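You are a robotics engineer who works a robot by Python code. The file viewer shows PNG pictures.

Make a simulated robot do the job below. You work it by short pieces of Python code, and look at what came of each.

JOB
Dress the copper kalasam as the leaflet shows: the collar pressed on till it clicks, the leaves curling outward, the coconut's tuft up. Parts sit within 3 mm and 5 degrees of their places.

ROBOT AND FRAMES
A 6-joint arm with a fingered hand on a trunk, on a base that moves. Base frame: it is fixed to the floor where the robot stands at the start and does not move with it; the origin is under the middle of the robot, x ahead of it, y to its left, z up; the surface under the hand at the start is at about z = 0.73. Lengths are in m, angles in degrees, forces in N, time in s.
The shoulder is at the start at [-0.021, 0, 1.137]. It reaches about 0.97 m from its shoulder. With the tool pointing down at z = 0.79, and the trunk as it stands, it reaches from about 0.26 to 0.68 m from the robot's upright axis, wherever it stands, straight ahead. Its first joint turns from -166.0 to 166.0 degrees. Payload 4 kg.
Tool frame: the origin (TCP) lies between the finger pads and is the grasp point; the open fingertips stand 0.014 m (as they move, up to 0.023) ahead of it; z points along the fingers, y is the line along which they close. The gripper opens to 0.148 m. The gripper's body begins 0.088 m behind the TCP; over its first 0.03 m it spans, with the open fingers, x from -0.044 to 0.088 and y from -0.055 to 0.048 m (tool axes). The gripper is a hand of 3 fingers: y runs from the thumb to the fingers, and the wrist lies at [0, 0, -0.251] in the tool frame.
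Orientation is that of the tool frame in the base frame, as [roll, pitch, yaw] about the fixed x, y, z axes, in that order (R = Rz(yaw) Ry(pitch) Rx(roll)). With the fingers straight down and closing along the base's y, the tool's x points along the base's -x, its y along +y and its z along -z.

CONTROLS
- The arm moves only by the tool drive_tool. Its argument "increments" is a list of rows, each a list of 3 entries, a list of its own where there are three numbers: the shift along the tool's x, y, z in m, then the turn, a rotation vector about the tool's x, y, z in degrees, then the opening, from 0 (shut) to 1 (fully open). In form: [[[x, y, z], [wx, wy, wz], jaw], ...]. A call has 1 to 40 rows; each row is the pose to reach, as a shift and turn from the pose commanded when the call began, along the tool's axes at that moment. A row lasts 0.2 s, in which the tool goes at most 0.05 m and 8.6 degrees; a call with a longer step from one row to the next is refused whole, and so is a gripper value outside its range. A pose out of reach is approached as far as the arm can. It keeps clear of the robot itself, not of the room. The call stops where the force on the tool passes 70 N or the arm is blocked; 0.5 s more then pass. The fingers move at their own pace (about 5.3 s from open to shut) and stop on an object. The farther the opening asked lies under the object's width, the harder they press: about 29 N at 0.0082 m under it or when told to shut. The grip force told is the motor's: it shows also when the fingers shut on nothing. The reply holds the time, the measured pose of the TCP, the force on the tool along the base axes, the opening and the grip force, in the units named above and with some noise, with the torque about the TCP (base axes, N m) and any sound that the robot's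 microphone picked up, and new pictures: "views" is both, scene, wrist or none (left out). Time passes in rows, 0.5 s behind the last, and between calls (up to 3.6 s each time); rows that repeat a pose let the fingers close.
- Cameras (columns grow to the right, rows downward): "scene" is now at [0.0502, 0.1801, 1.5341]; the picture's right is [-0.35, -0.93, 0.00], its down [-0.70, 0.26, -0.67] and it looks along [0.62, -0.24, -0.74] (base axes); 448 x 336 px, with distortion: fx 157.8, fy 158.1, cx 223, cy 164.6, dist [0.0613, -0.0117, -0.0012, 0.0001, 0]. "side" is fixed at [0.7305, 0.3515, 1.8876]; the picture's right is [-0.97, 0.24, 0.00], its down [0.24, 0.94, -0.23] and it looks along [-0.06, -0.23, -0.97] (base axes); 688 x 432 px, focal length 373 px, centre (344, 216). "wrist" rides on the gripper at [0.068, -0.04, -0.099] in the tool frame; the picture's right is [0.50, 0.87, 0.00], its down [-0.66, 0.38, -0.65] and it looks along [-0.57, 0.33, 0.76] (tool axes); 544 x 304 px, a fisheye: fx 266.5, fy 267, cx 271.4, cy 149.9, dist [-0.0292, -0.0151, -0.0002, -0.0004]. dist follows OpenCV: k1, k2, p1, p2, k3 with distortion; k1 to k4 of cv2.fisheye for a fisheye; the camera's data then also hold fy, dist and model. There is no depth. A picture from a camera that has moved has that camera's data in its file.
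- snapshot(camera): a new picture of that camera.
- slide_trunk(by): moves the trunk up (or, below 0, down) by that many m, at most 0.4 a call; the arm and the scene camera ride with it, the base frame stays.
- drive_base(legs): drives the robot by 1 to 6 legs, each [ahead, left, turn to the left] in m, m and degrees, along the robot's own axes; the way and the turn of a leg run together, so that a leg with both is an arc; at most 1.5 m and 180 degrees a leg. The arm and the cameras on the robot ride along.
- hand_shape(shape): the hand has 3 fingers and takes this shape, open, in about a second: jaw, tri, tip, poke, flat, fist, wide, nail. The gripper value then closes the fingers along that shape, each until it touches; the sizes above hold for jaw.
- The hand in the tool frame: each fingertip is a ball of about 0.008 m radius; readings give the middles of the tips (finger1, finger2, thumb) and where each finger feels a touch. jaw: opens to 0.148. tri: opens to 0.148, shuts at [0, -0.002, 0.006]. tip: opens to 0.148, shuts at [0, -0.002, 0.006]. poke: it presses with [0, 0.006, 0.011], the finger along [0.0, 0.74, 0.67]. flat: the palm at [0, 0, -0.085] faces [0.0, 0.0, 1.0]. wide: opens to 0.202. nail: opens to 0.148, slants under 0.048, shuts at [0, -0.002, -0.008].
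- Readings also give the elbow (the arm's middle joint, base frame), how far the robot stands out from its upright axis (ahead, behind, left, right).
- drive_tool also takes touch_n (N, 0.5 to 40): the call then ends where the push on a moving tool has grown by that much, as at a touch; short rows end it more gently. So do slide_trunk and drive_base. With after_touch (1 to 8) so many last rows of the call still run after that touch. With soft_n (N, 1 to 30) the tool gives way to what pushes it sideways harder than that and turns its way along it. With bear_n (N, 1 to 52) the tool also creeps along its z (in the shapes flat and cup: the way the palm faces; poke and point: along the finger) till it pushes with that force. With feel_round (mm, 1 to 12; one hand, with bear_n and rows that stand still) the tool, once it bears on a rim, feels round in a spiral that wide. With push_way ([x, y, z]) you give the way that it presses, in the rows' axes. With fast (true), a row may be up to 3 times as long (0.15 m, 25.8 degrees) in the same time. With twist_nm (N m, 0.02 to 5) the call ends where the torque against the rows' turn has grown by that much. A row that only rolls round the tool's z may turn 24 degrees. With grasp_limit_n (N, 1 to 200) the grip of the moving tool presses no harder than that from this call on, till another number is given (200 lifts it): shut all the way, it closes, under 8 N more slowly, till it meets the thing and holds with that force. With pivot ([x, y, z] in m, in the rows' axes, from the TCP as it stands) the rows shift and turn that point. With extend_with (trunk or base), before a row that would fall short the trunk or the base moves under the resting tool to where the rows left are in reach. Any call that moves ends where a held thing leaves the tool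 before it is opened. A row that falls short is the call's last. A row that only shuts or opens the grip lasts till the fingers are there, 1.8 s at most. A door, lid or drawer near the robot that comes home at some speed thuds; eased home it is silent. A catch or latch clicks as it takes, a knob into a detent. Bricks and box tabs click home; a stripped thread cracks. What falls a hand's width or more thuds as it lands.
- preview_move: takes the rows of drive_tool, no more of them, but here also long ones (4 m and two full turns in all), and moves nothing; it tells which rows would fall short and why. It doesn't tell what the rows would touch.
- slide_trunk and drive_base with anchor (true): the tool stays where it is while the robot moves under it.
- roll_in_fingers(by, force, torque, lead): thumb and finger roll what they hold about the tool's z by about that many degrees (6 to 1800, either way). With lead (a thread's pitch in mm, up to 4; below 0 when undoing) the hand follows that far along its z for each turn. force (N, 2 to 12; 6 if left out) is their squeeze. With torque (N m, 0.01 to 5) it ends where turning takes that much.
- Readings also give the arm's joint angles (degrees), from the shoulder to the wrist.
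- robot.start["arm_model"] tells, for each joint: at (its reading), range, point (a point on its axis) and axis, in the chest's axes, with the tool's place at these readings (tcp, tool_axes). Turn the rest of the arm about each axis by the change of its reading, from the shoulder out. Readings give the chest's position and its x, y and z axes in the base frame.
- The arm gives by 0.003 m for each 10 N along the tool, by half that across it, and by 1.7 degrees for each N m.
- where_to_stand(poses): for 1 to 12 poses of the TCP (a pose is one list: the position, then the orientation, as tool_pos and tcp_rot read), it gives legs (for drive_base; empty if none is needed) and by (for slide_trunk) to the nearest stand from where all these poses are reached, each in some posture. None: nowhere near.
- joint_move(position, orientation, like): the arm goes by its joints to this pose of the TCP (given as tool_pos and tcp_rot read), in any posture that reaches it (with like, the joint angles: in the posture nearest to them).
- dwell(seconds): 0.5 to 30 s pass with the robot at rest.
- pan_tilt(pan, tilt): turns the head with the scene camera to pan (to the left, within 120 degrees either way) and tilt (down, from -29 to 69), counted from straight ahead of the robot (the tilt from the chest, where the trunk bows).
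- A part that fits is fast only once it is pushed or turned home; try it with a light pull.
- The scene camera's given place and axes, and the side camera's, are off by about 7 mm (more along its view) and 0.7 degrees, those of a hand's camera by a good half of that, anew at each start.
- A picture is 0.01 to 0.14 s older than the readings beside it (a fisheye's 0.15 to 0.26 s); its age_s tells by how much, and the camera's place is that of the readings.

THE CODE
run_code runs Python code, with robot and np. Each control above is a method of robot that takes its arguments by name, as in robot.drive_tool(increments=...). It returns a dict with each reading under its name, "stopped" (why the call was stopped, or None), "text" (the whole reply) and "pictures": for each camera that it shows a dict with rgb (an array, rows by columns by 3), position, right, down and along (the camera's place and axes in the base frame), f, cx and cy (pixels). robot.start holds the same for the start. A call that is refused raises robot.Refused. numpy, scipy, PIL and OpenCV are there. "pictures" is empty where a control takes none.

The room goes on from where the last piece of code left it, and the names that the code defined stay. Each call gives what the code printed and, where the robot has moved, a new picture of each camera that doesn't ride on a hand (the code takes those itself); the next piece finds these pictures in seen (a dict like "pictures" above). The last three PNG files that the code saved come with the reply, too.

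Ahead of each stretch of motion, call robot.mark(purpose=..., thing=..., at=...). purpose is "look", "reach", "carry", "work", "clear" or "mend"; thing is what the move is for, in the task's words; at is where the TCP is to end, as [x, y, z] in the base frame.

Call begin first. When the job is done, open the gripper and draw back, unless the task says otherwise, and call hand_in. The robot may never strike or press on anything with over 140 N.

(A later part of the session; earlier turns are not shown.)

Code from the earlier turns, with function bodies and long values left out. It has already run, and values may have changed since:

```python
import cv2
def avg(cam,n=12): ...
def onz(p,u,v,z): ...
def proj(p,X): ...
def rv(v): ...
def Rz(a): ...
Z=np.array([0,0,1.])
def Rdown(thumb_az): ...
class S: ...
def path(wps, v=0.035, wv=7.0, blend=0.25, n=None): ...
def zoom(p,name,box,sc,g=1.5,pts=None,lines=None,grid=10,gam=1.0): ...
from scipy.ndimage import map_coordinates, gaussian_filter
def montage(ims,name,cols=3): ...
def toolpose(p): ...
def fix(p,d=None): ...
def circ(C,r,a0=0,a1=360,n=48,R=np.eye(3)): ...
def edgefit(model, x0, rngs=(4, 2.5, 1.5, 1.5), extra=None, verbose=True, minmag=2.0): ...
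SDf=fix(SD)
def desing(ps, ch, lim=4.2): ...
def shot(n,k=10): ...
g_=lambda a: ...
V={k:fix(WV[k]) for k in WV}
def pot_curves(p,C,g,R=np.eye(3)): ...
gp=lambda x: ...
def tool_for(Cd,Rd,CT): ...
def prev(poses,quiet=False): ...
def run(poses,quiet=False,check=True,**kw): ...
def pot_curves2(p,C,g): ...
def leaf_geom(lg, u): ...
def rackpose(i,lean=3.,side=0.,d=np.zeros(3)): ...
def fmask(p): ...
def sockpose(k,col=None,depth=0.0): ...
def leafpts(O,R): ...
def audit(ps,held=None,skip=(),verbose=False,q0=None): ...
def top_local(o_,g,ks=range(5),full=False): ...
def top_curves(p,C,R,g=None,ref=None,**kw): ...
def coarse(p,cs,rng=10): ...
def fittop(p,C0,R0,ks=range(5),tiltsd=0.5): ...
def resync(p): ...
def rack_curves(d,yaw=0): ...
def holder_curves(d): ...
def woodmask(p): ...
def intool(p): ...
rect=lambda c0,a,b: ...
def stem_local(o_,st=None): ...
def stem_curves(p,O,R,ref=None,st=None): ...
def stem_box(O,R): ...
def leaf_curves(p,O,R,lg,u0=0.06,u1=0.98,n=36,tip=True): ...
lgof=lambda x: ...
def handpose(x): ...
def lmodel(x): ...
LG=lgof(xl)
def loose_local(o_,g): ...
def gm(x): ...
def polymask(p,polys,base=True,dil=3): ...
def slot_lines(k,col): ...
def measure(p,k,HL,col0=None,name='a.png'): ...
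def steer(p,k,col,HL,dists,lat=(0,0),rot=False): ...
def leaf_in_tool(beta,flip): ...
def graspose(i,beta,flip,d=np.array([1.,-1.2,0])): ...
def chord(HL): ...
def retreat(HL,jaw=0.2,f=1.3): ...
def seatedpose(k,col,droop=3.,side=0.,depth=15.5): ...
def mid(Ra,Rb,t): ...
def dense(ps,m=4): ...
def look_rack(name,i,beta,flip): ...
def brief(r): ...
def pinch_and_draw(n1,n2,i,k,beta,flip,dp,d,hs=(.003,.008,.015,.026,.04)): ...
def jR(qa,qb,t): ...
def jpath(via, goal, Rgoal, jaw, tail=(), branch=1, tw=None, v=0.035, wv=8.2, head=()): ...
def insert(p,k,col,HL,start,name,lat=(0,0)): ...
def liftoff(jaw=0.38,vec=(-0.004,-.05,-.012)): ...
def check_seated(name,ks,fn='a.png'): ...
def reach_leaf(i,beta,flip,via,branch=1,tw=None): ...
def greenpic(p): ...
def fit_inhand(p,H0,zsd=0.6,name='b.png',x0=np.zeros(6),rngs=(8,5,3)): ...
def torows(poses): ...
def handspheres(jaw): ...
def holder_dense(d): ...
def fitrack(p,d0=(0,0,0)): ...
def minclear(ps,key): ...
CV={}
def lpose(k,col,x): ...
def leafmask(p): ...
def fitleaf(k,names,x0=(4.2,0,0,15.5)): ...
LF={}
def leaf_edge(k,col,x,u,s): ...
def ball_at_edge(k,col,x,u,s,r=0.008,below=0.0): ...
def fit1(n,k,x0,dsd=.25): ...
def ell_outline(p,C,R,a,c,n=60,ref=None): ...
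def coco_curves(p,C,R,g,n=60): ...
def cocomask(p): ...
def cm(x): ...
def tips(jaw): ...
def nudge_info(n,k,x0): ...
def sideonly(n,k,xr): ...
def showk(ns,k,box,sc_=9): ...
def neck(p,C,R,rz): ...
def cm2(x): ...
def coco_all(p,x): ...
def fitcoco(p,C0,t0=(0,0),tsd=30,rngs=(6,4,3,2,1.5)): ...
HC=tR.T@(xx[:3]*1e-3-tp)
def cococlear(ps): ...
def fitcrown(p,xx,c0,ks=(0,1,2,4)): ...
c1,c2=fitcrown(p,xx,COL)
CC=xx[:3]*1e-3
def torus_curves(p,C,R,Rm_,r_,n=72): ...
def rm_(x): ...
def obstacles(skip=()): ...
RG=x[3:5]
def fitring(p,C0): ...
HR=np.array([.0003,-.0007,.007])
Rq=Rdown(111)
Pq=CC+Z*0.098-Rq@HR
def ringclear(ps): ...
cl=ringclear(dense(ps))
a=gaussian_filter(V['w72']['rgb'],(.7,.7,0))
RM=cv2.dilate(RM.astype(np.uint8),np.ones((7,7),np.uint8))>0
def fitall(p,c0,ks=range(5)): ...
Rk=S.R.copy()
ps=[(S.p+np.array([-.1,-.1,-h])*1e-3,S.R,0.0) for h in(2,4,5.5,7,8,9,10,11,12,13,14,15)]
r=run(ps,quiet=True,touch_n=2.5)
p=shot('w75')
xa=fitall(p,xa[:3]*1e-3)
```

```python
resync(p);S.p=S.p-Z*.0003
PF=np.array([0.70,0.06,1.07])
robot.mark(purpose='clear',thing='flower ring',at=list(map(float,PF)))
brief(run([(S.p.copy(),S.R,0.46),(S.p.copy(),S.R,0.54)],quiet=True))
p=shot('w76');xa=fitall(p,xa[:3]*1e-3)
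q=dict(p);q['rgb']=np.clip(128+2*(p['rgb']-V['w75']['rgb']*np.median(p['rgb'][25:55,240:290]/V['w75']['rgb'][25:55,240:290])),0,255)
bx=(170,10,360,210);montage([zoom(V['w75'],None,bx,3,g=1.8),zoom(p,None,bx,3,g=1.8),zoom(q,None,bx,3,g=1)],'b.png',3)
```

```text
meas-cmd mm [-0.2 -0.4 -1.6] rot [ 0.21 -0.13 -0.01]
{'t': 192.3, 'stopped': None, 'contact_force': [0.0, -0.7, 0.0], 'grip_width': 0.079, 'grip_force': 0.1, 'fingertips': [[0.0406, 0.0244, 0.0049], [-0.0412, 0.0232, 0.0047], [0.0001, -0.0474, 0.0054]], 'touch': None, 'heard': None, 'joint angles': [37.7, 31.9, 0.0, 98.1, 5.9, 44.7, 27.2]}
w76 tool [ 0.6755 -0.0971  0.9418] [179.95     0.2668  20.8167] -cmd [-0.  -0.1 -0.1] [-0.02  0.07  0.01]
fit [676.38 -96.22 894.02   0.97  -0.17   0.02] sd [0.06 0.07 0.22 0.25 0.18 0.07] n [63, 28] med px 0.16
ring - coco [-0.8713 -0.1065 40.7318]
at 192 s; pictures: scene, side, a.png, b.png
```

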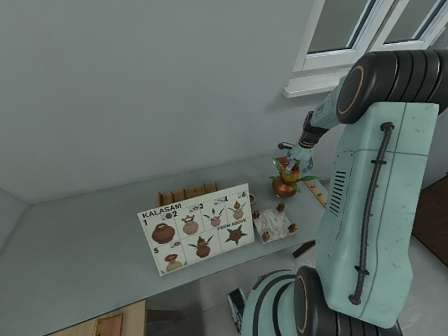

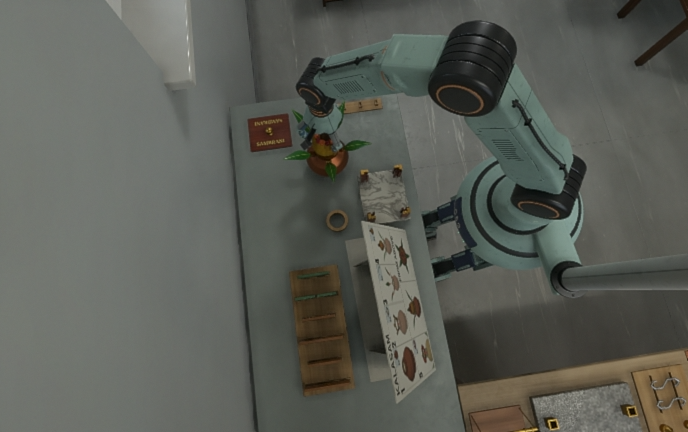

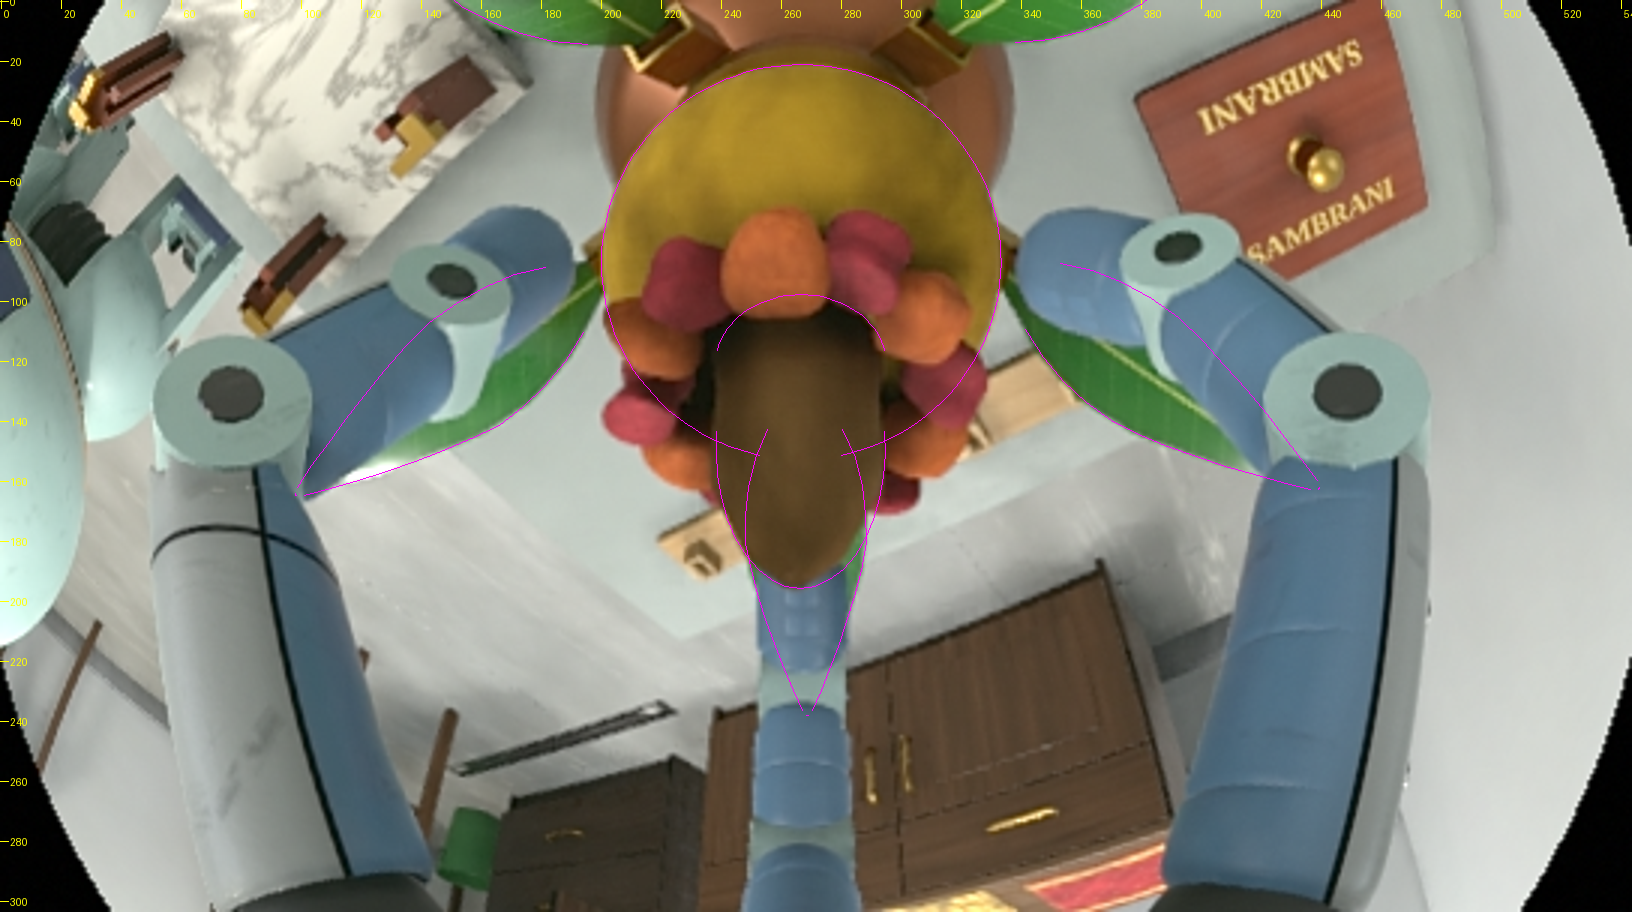

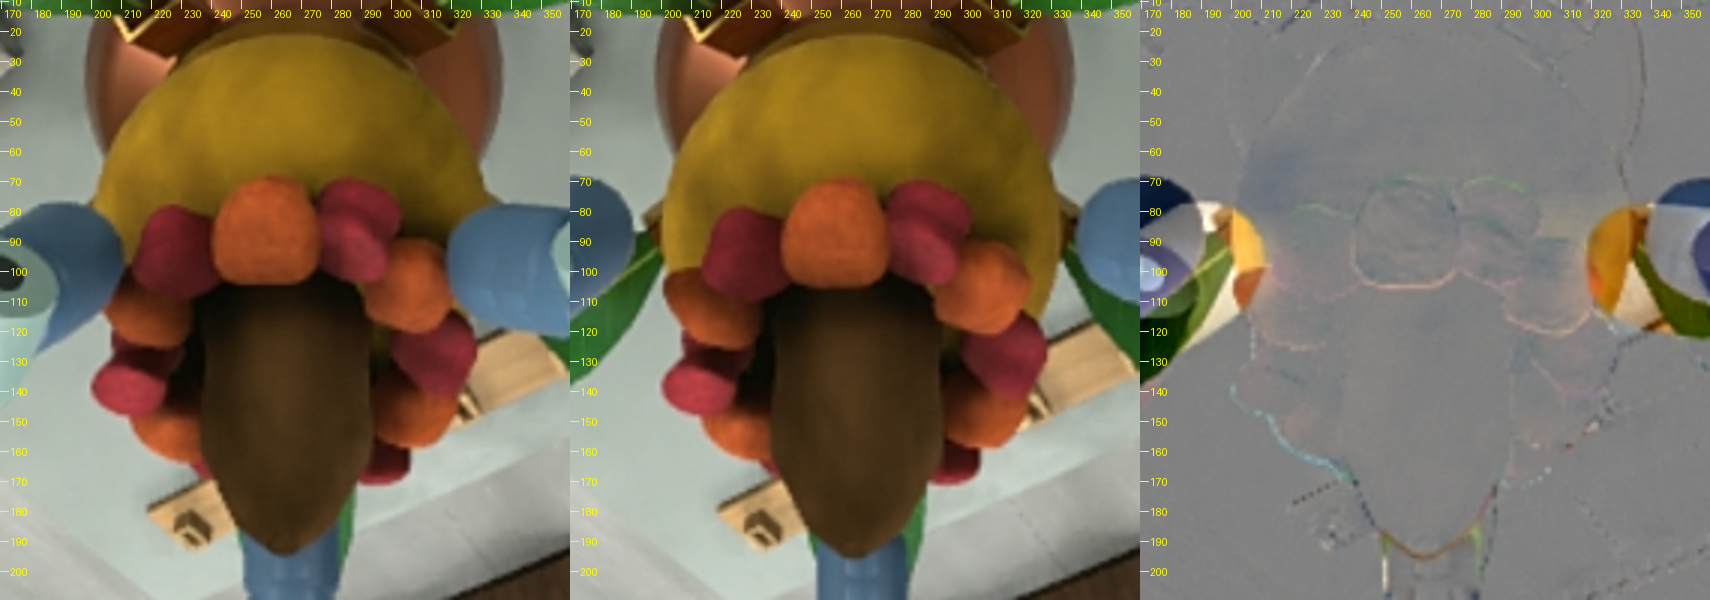

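```python
CC=xa[:3]*1e-3;PF=np.array([0.785,0.045,1.04])
ps=path([(S.p+Z*.075,None,.68),(S.p+[.02,.025,.1],None,.75),(PF,None,1.0)],v=.028);audit(dense(ps))
robot.mark(purpose='clear',thing='kalasam',at=list(map(float,PF)))
brief(run(ps,quiet=True,grasp_limit_n=200))
p=shot('w77',16);RM=np.zeros_like(RM);RM8=RM.astype(np.uint8);cv2.fillConvexPoly(RM8,cv2.convexHull(proj(p,torus_curves(p,CC+Z*.0405,np.eye(3),23.3,8.5)[0]).round().astype(np.int32)),1);RM=RM8>0
xa=fitall(p,CC)
zoom(p,'a.png',(0,0,544,304),3,grid=0,g=1.8,gam=.8)
u,v=proj(p,CC)[0].astype(int);cl_=(xa[:3]*1e-3-Z*.0357,Rz(159.1+xa[5]))
zoom(p,'b.png',(u-125,v-100,u+125,v+100),6,grid=0,g=1.8,gam=.8,lines=coco_all(p,[*xa[:3],0,0])[:2]+torus_curves(p,xa[:3]*1e-3+Z*.0405,np.eye(3),*RG)[:1]+sum([leaf_curves(p,*lpose(k_,cl_,[4.6,0,0,15.4]),LG) for k_ in range(5)],[]))
```

```text
rows 44 max step [1. 1. 0. 1. 0. 1. 1.] min [19. 24.  0. 86.  2. 45. 27.] max [38. 32.  0. 98.  6. 61. 49.] end [19. 27.  0. 86.  2. 61. 49.]
close: [('hand', 'coco', 18, 0)]
meas-cmd mm [-1.  -0.3 -0.6] rot [ 0.05  0.02 -0.01]
{'t': 194.9, 'stopped': None, 'contact_force': [0.8, 0.3, -0.4], 'grip_width': 0.1476, 'grip_force': 0.1, 'fingertips': [[0.0709, 0.0411, 0.006], [-0.0708, 0.0412, 0.0067], [-0.0003, -0.082, 0.0059]], 'touch': None, 'heard': None, 'joint angles': [19.0, 27.0, 0.0, 86.1, 2.4, 60.5, 48.8]}
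w77 tool [0.7849 0.0447 1.0397] [179.8957   0.2531  20.7733] -cmd [-0.1 -0.3 -0.3] [-0.07  0.04 -0.04]
fit [677.55 -93.82 895.05  -0.19  -0.17   0.04] sd [0.19 0.24 0.34 0.69 0.83 0.06] n [78, 105] med px 0.2
ring - coco [107.3681 139.2396 137.626 ]
at 195 s; pictures: scene, side, a.png, b.png
```

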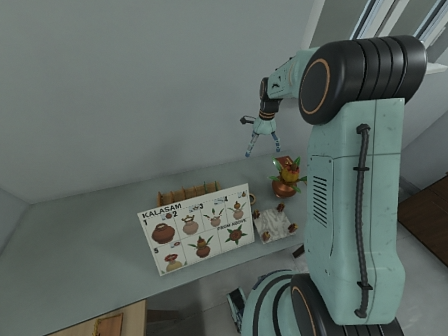

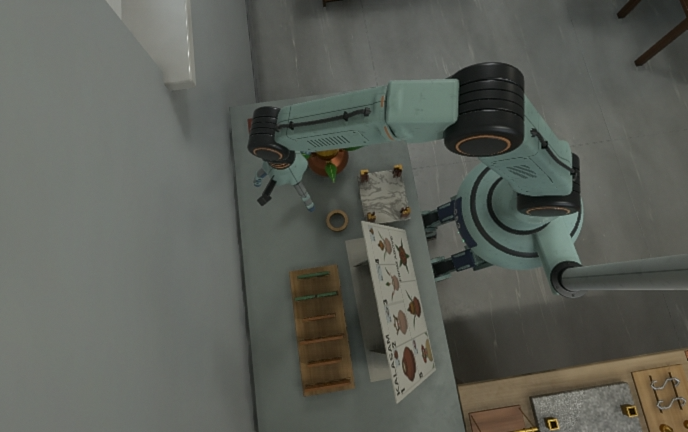

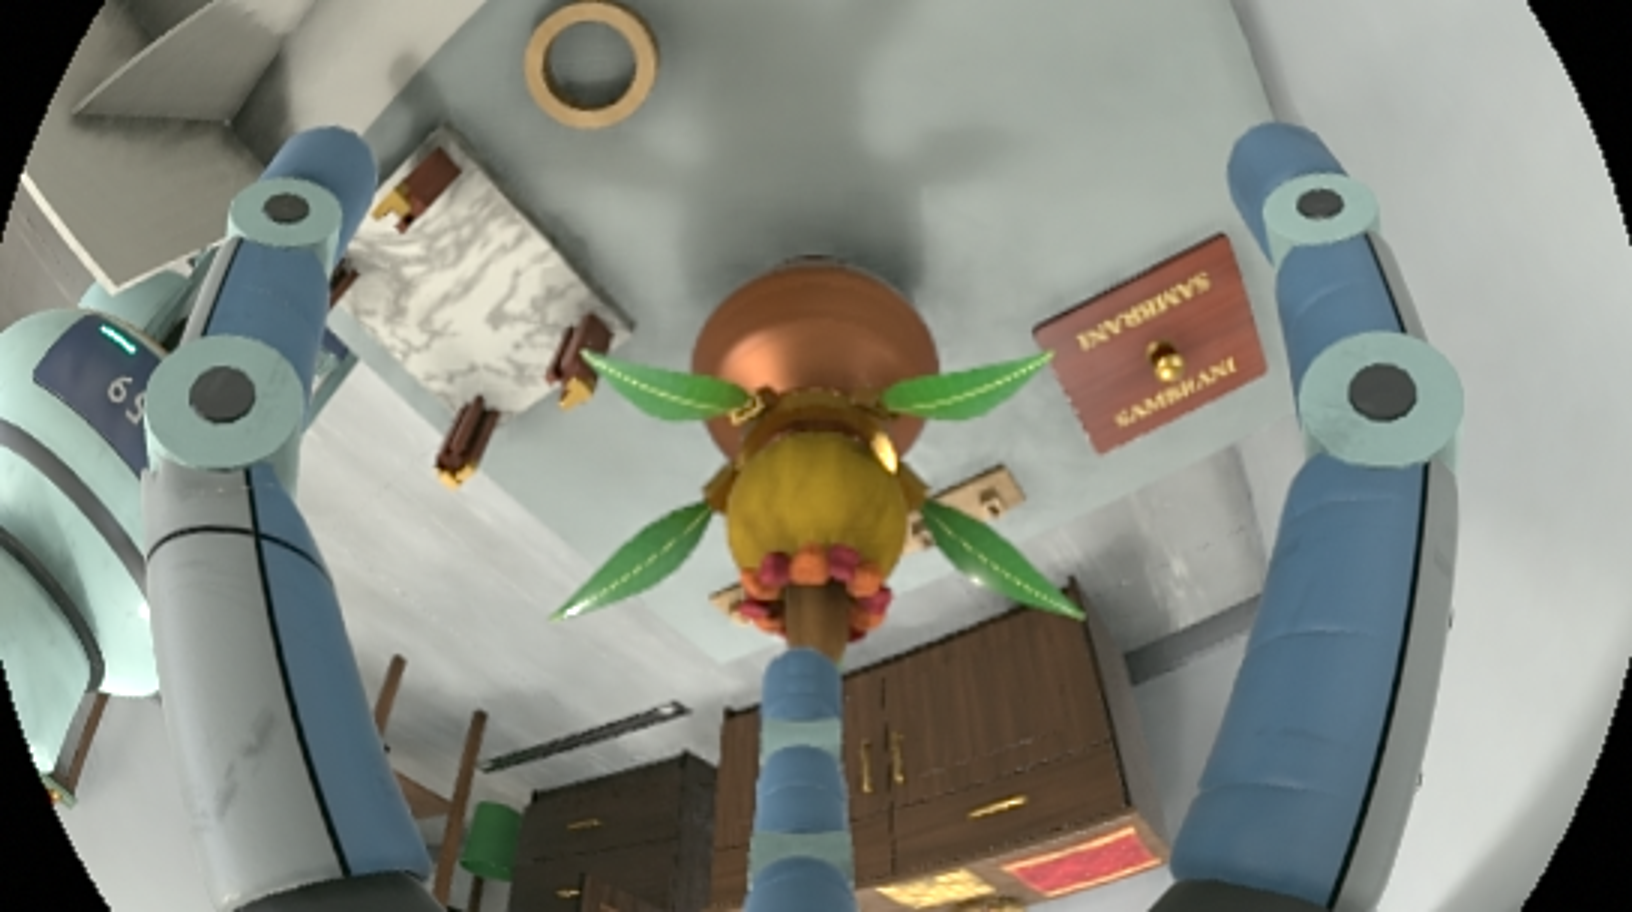

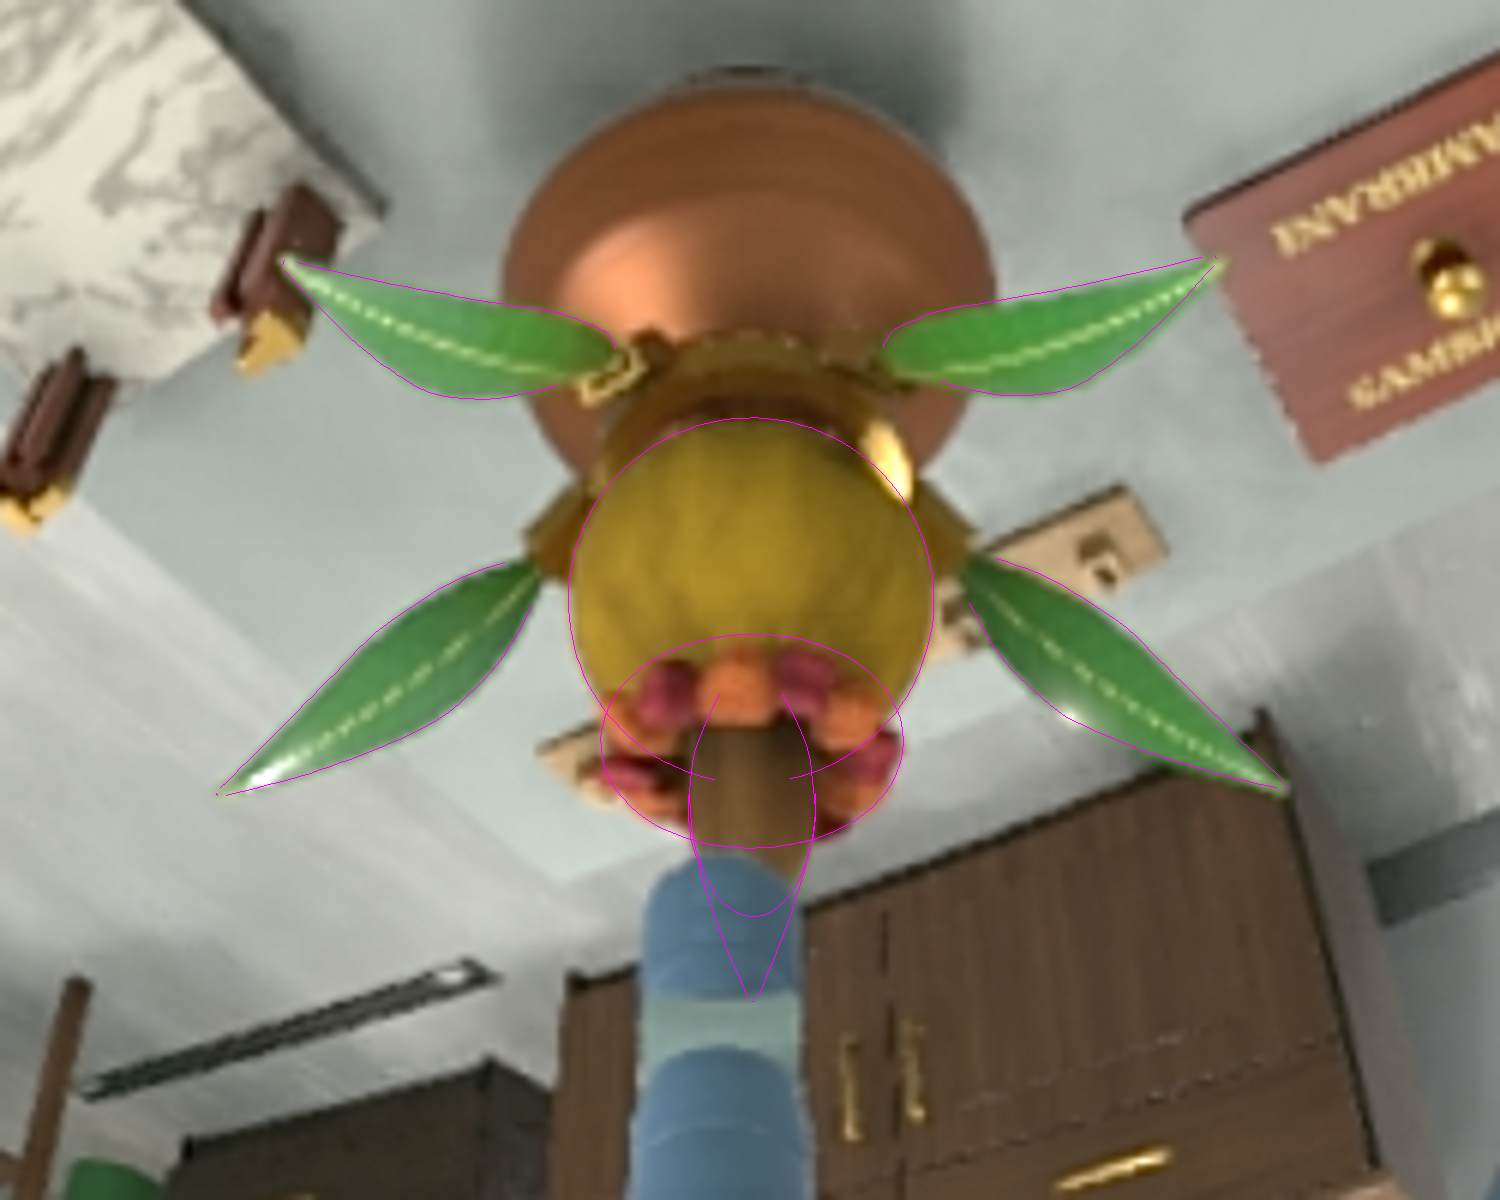

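```python
# ring silhouette from the picture where it was level in the hand, refitted after release
pa=intool(V['w72']);a=gaussian_filter(V['w72']['rgb'],(.6,.6,0));m=(a[...,0]>a[...,1]*1.25);m[:,:190]=0;m[:,340:]=0;m[190:]=0;m[:55]=0
cn=max(cv2.findContours(m.astype(np.uint8),cv2.RETR_EXTERNAL,cv2.CHAIN_APPROX_NONE)[0],key=len)[:,0].astype(float);cn=gaussian_filter(cn,(1.5,0),mode='wrap')[::2]
X=np.array([onz(pa,u,v,HR[2]) for u,v in cn])-HR
def fitr(n,x0):
    q=intool(V[n]);q['raw']=dict(V[n]['raw']);fmask(q);q['raw']['mask'][103:,232:296]=True
    return edgefit(lambda x:[(q,[HR+x[:3]*1e-3+X@rv(x[3:]).T])],x0,rngs=(2.5,2,1.5))
r71=fitr('w71',np.zeros(6));r72=fitr('w72',np.zeros(6));r76=fitr('w76',r72);print('ring change since flat on table (mm, deg)',(r76-r71).round(2),(r76-r72).round(2))
CV['w77']=cl_;CV['w68']=(c1[0],Rz(159.1))
for k_,names in [(0,['w68','w77']),(1,['w68','w60']),(2,['w68','w66','w77']),(3,['w77','w49']),(4,['w68','w66','w77'])]:
    x=fitleaf(k_,names,LF[k_]);print(k_,'total',np.linalg.norm(x[:3]).round(2))
sd=fix(avg('side',12));sc=fix(avg('scene',16))
montage([zoom(SDf,None,(220,85,450,410),3,grid=20),zoom(sd,None,(220,85,450,410),3,grid=20)],'a.png',2)
u,v=proj(sc,CC)[0].astype(int);zoom(sc,'b.png',(u-35,v-30,u+35,v+35),14,grid=0)
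```

```text
fit [ 0.48 -0.49 -0.92  0.15  0.98  0.2 ] sd [0.11 0.06 0.15 0.21 0.23 0.15] n [160] med px 0.29
fit [ 0.46 -0.21 -0.67  0.24  0.85 -0.13] sd [0.08 0.05 0.14 0.2  0.2  0.12] n [167] med px 0.22
fit [ 0.38 -0.23 -1.05  0.3   2.08  0.1 ] sd [0.09 0.06 0.14 0.21 0.21 0.12] n [150] med px 0.26
ring change since flat on table (mm, deg) [-0.09  0.26 -0.13  0.15  1.11 -0.09] [-0.08 -0.02 -0.38  0.06  1.24  0.23]
fit [ 4.62 -0.54 -0.91 15.37] sd [0.19 0.12 0.5  0.18] n [83, 79] med px 0.19
0 total 4.74
fit [ 5.29 -0.56 -2.32 15.18] sd [0.34 0.17 0.83 0.23] n [79, 79] med px 0.24
1 total 5.81
fit [ 3.77 -0.22  0.95 15.22] sd [0.23 0.12 0.3  0.1 ] n [81, 67, 75] med px 0.19
2 total 3.89
fit [ 4.67  1.16  0.05 15.45] sd [0.09 0.09 0.4  0.15] n [81, 83] med px 0.17
3 total 4.81
fit [ 4.67 -0.02 -0.2  15.63] sd [0.16 0.09 0.27 0.1 ] n [72, 71, 81] med px 0.19
4 total 4.67
at 195 s; pictures: a.png, b.png
```

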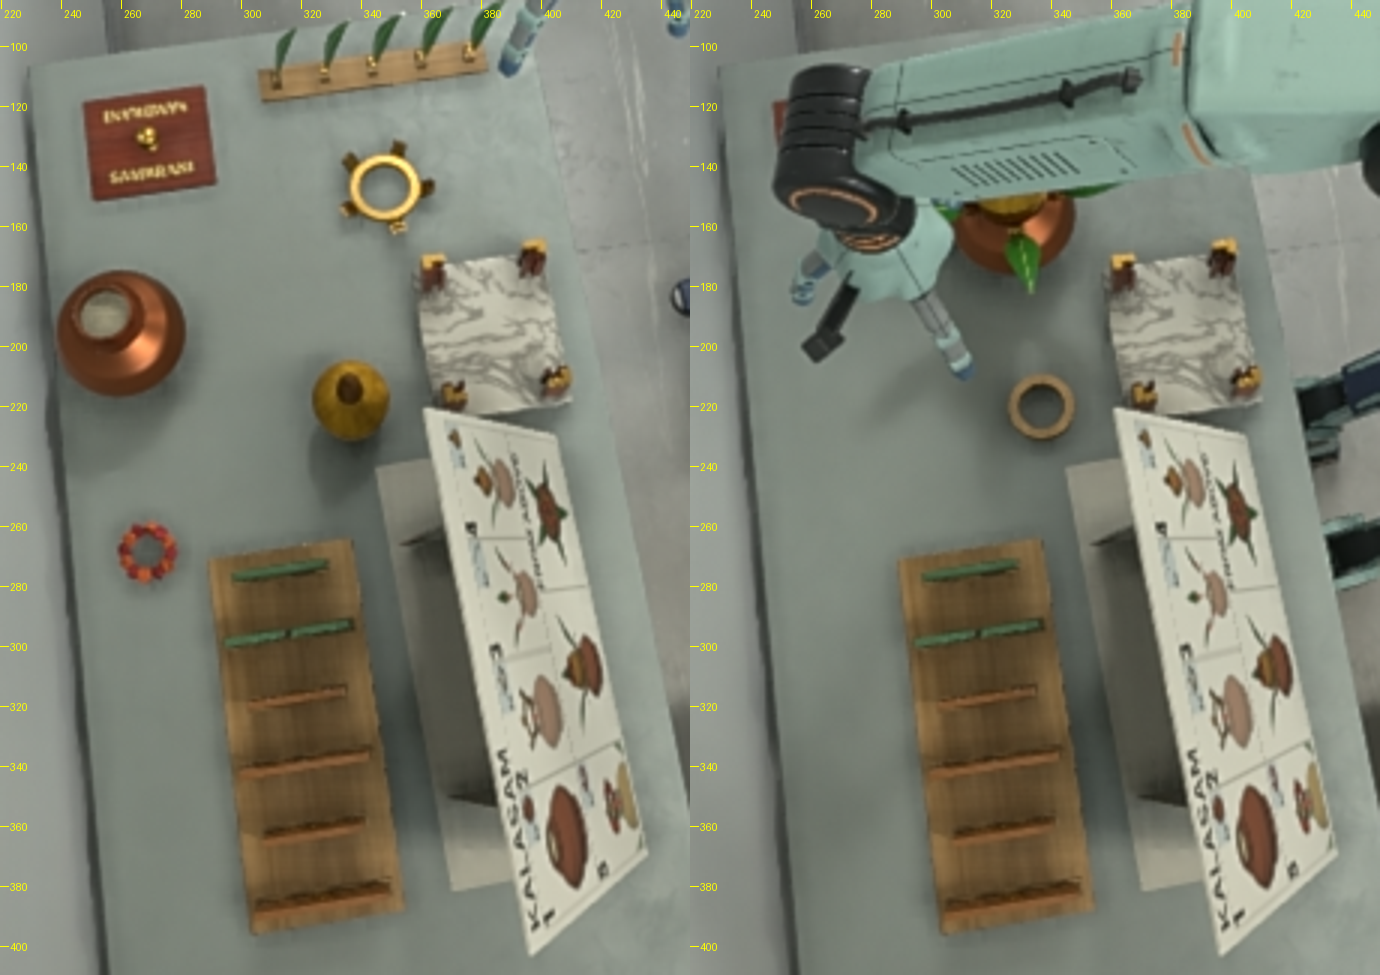

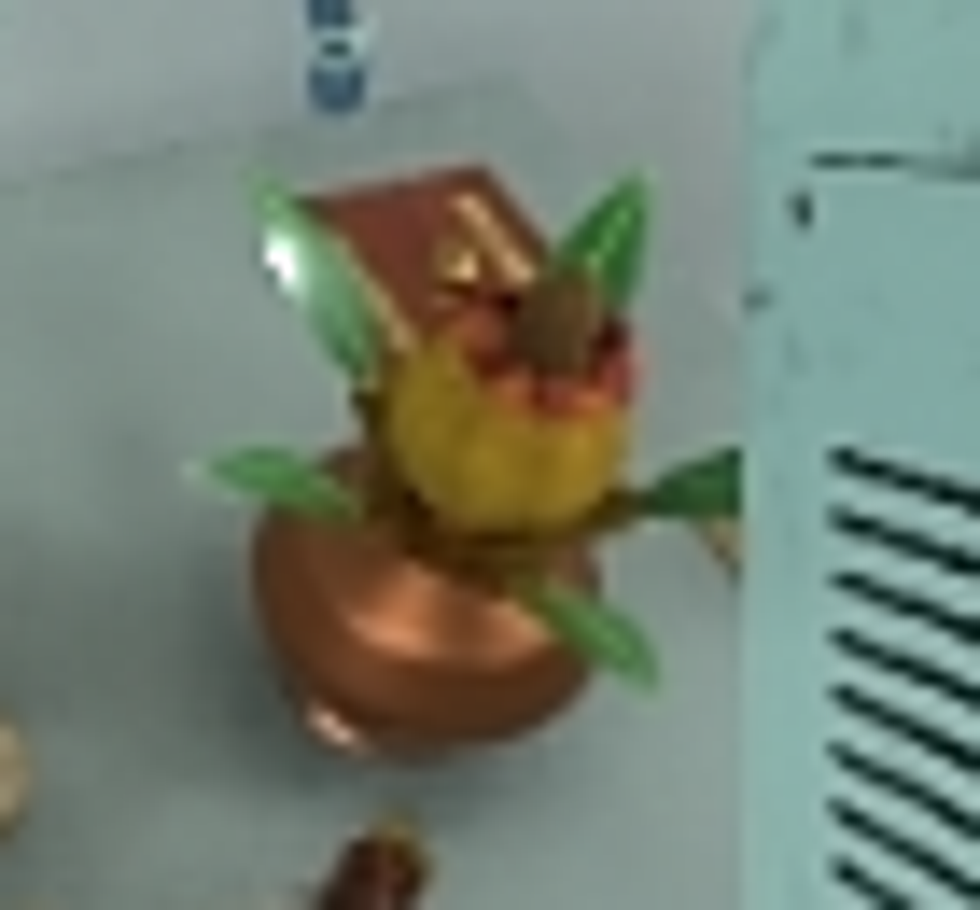

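```python
for n,c0 in [('w66',CV['w66']),('w67',CV['w67'])]:
    tp,tR=toolpose(V[n]);xx_=fitcoco(V[n],tp+tR@HC);CV[n]=fitcrown(V[n],xx_,(c0[0],Rz(159.1)),ks=(0,2,4))[0]
for names in (['w59'],['w59','w60','w61','w62'],['w59','w67','w68'],['w59','w60','w61','w62','w66','w67','w68']):
    x=fitleaf(1,names,(4.6,0,0,15.4));print(names,'total',np.linalg.norm(x[:3]).round(2))
```

```text
fit [677.84 -95.48 923.86   0.14  -0.52] sd [0.06 0.05 0.09 0.07 0.11] n [124] med px 0.17
fit [677.39 -96.55 854.08  -0.15   0.25   0.13] sd [0.06 0.05 0.14 0.11 0.08 0.06] n [154, 67] med px 0.17
fit [677.49 -96.48 854.29   0.21  -0.09  -0.06] sd [0.1  0.06 0.31 0.25 0.3  0.09] n [151] med px 0.13
fit [677.76 -97.89 892.49  -0.1   -0.39] sd [0.06 0.04 0.09 0.07 0.11] n [124] med px 0.16
fit [677.83 -97.92 857.29  -0.08   0.19   0.01] sd [0.06 0.05 0.1  0.07 0.06 0.04] n [62, 68] med px 0.21
fit [677.5  -98.04 856.27  -0.11  -0.17  -0.06] sd [0.12 0.08 0.36 0.24 0.38 0.08] n [61] med px 0.13
fit [ 5.68  0.4  -1.1  16.5 ] sd [0.47 0.35 0.45 0.45] n [75] med px 0.17
['w59'] total 5.8
fit [ 4.82 -0.22 -0.73 15.56] sd [0.08 0.08 0.34 0.11] n [75, 79, 82, 81] med px 0.29
['w59', 'w60', 'w61', 'w62'] total 4.88
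fit [ 4.89 -0.17 -0.73 15.65] sd [0.11 0.09 0.34 0.13] n [75, 65, 76] med px 0.31
['w59', 'w67', 'w68'] total 4.95
fit [ 4.79 -0.21 -0.76 15.45] sd [0.08 0.07 0.3  0.1 ] n [75, 80, 83, 82, 46, 60, 77] med px 0.32
['w59', 'w60', 'w61', 'w62', 'w66', 'w67', 'w68'] total 4.85
at 195 s; pictures: none, as the robot has not moved
```

Request:
hand_in()

```text
Handed in.
```

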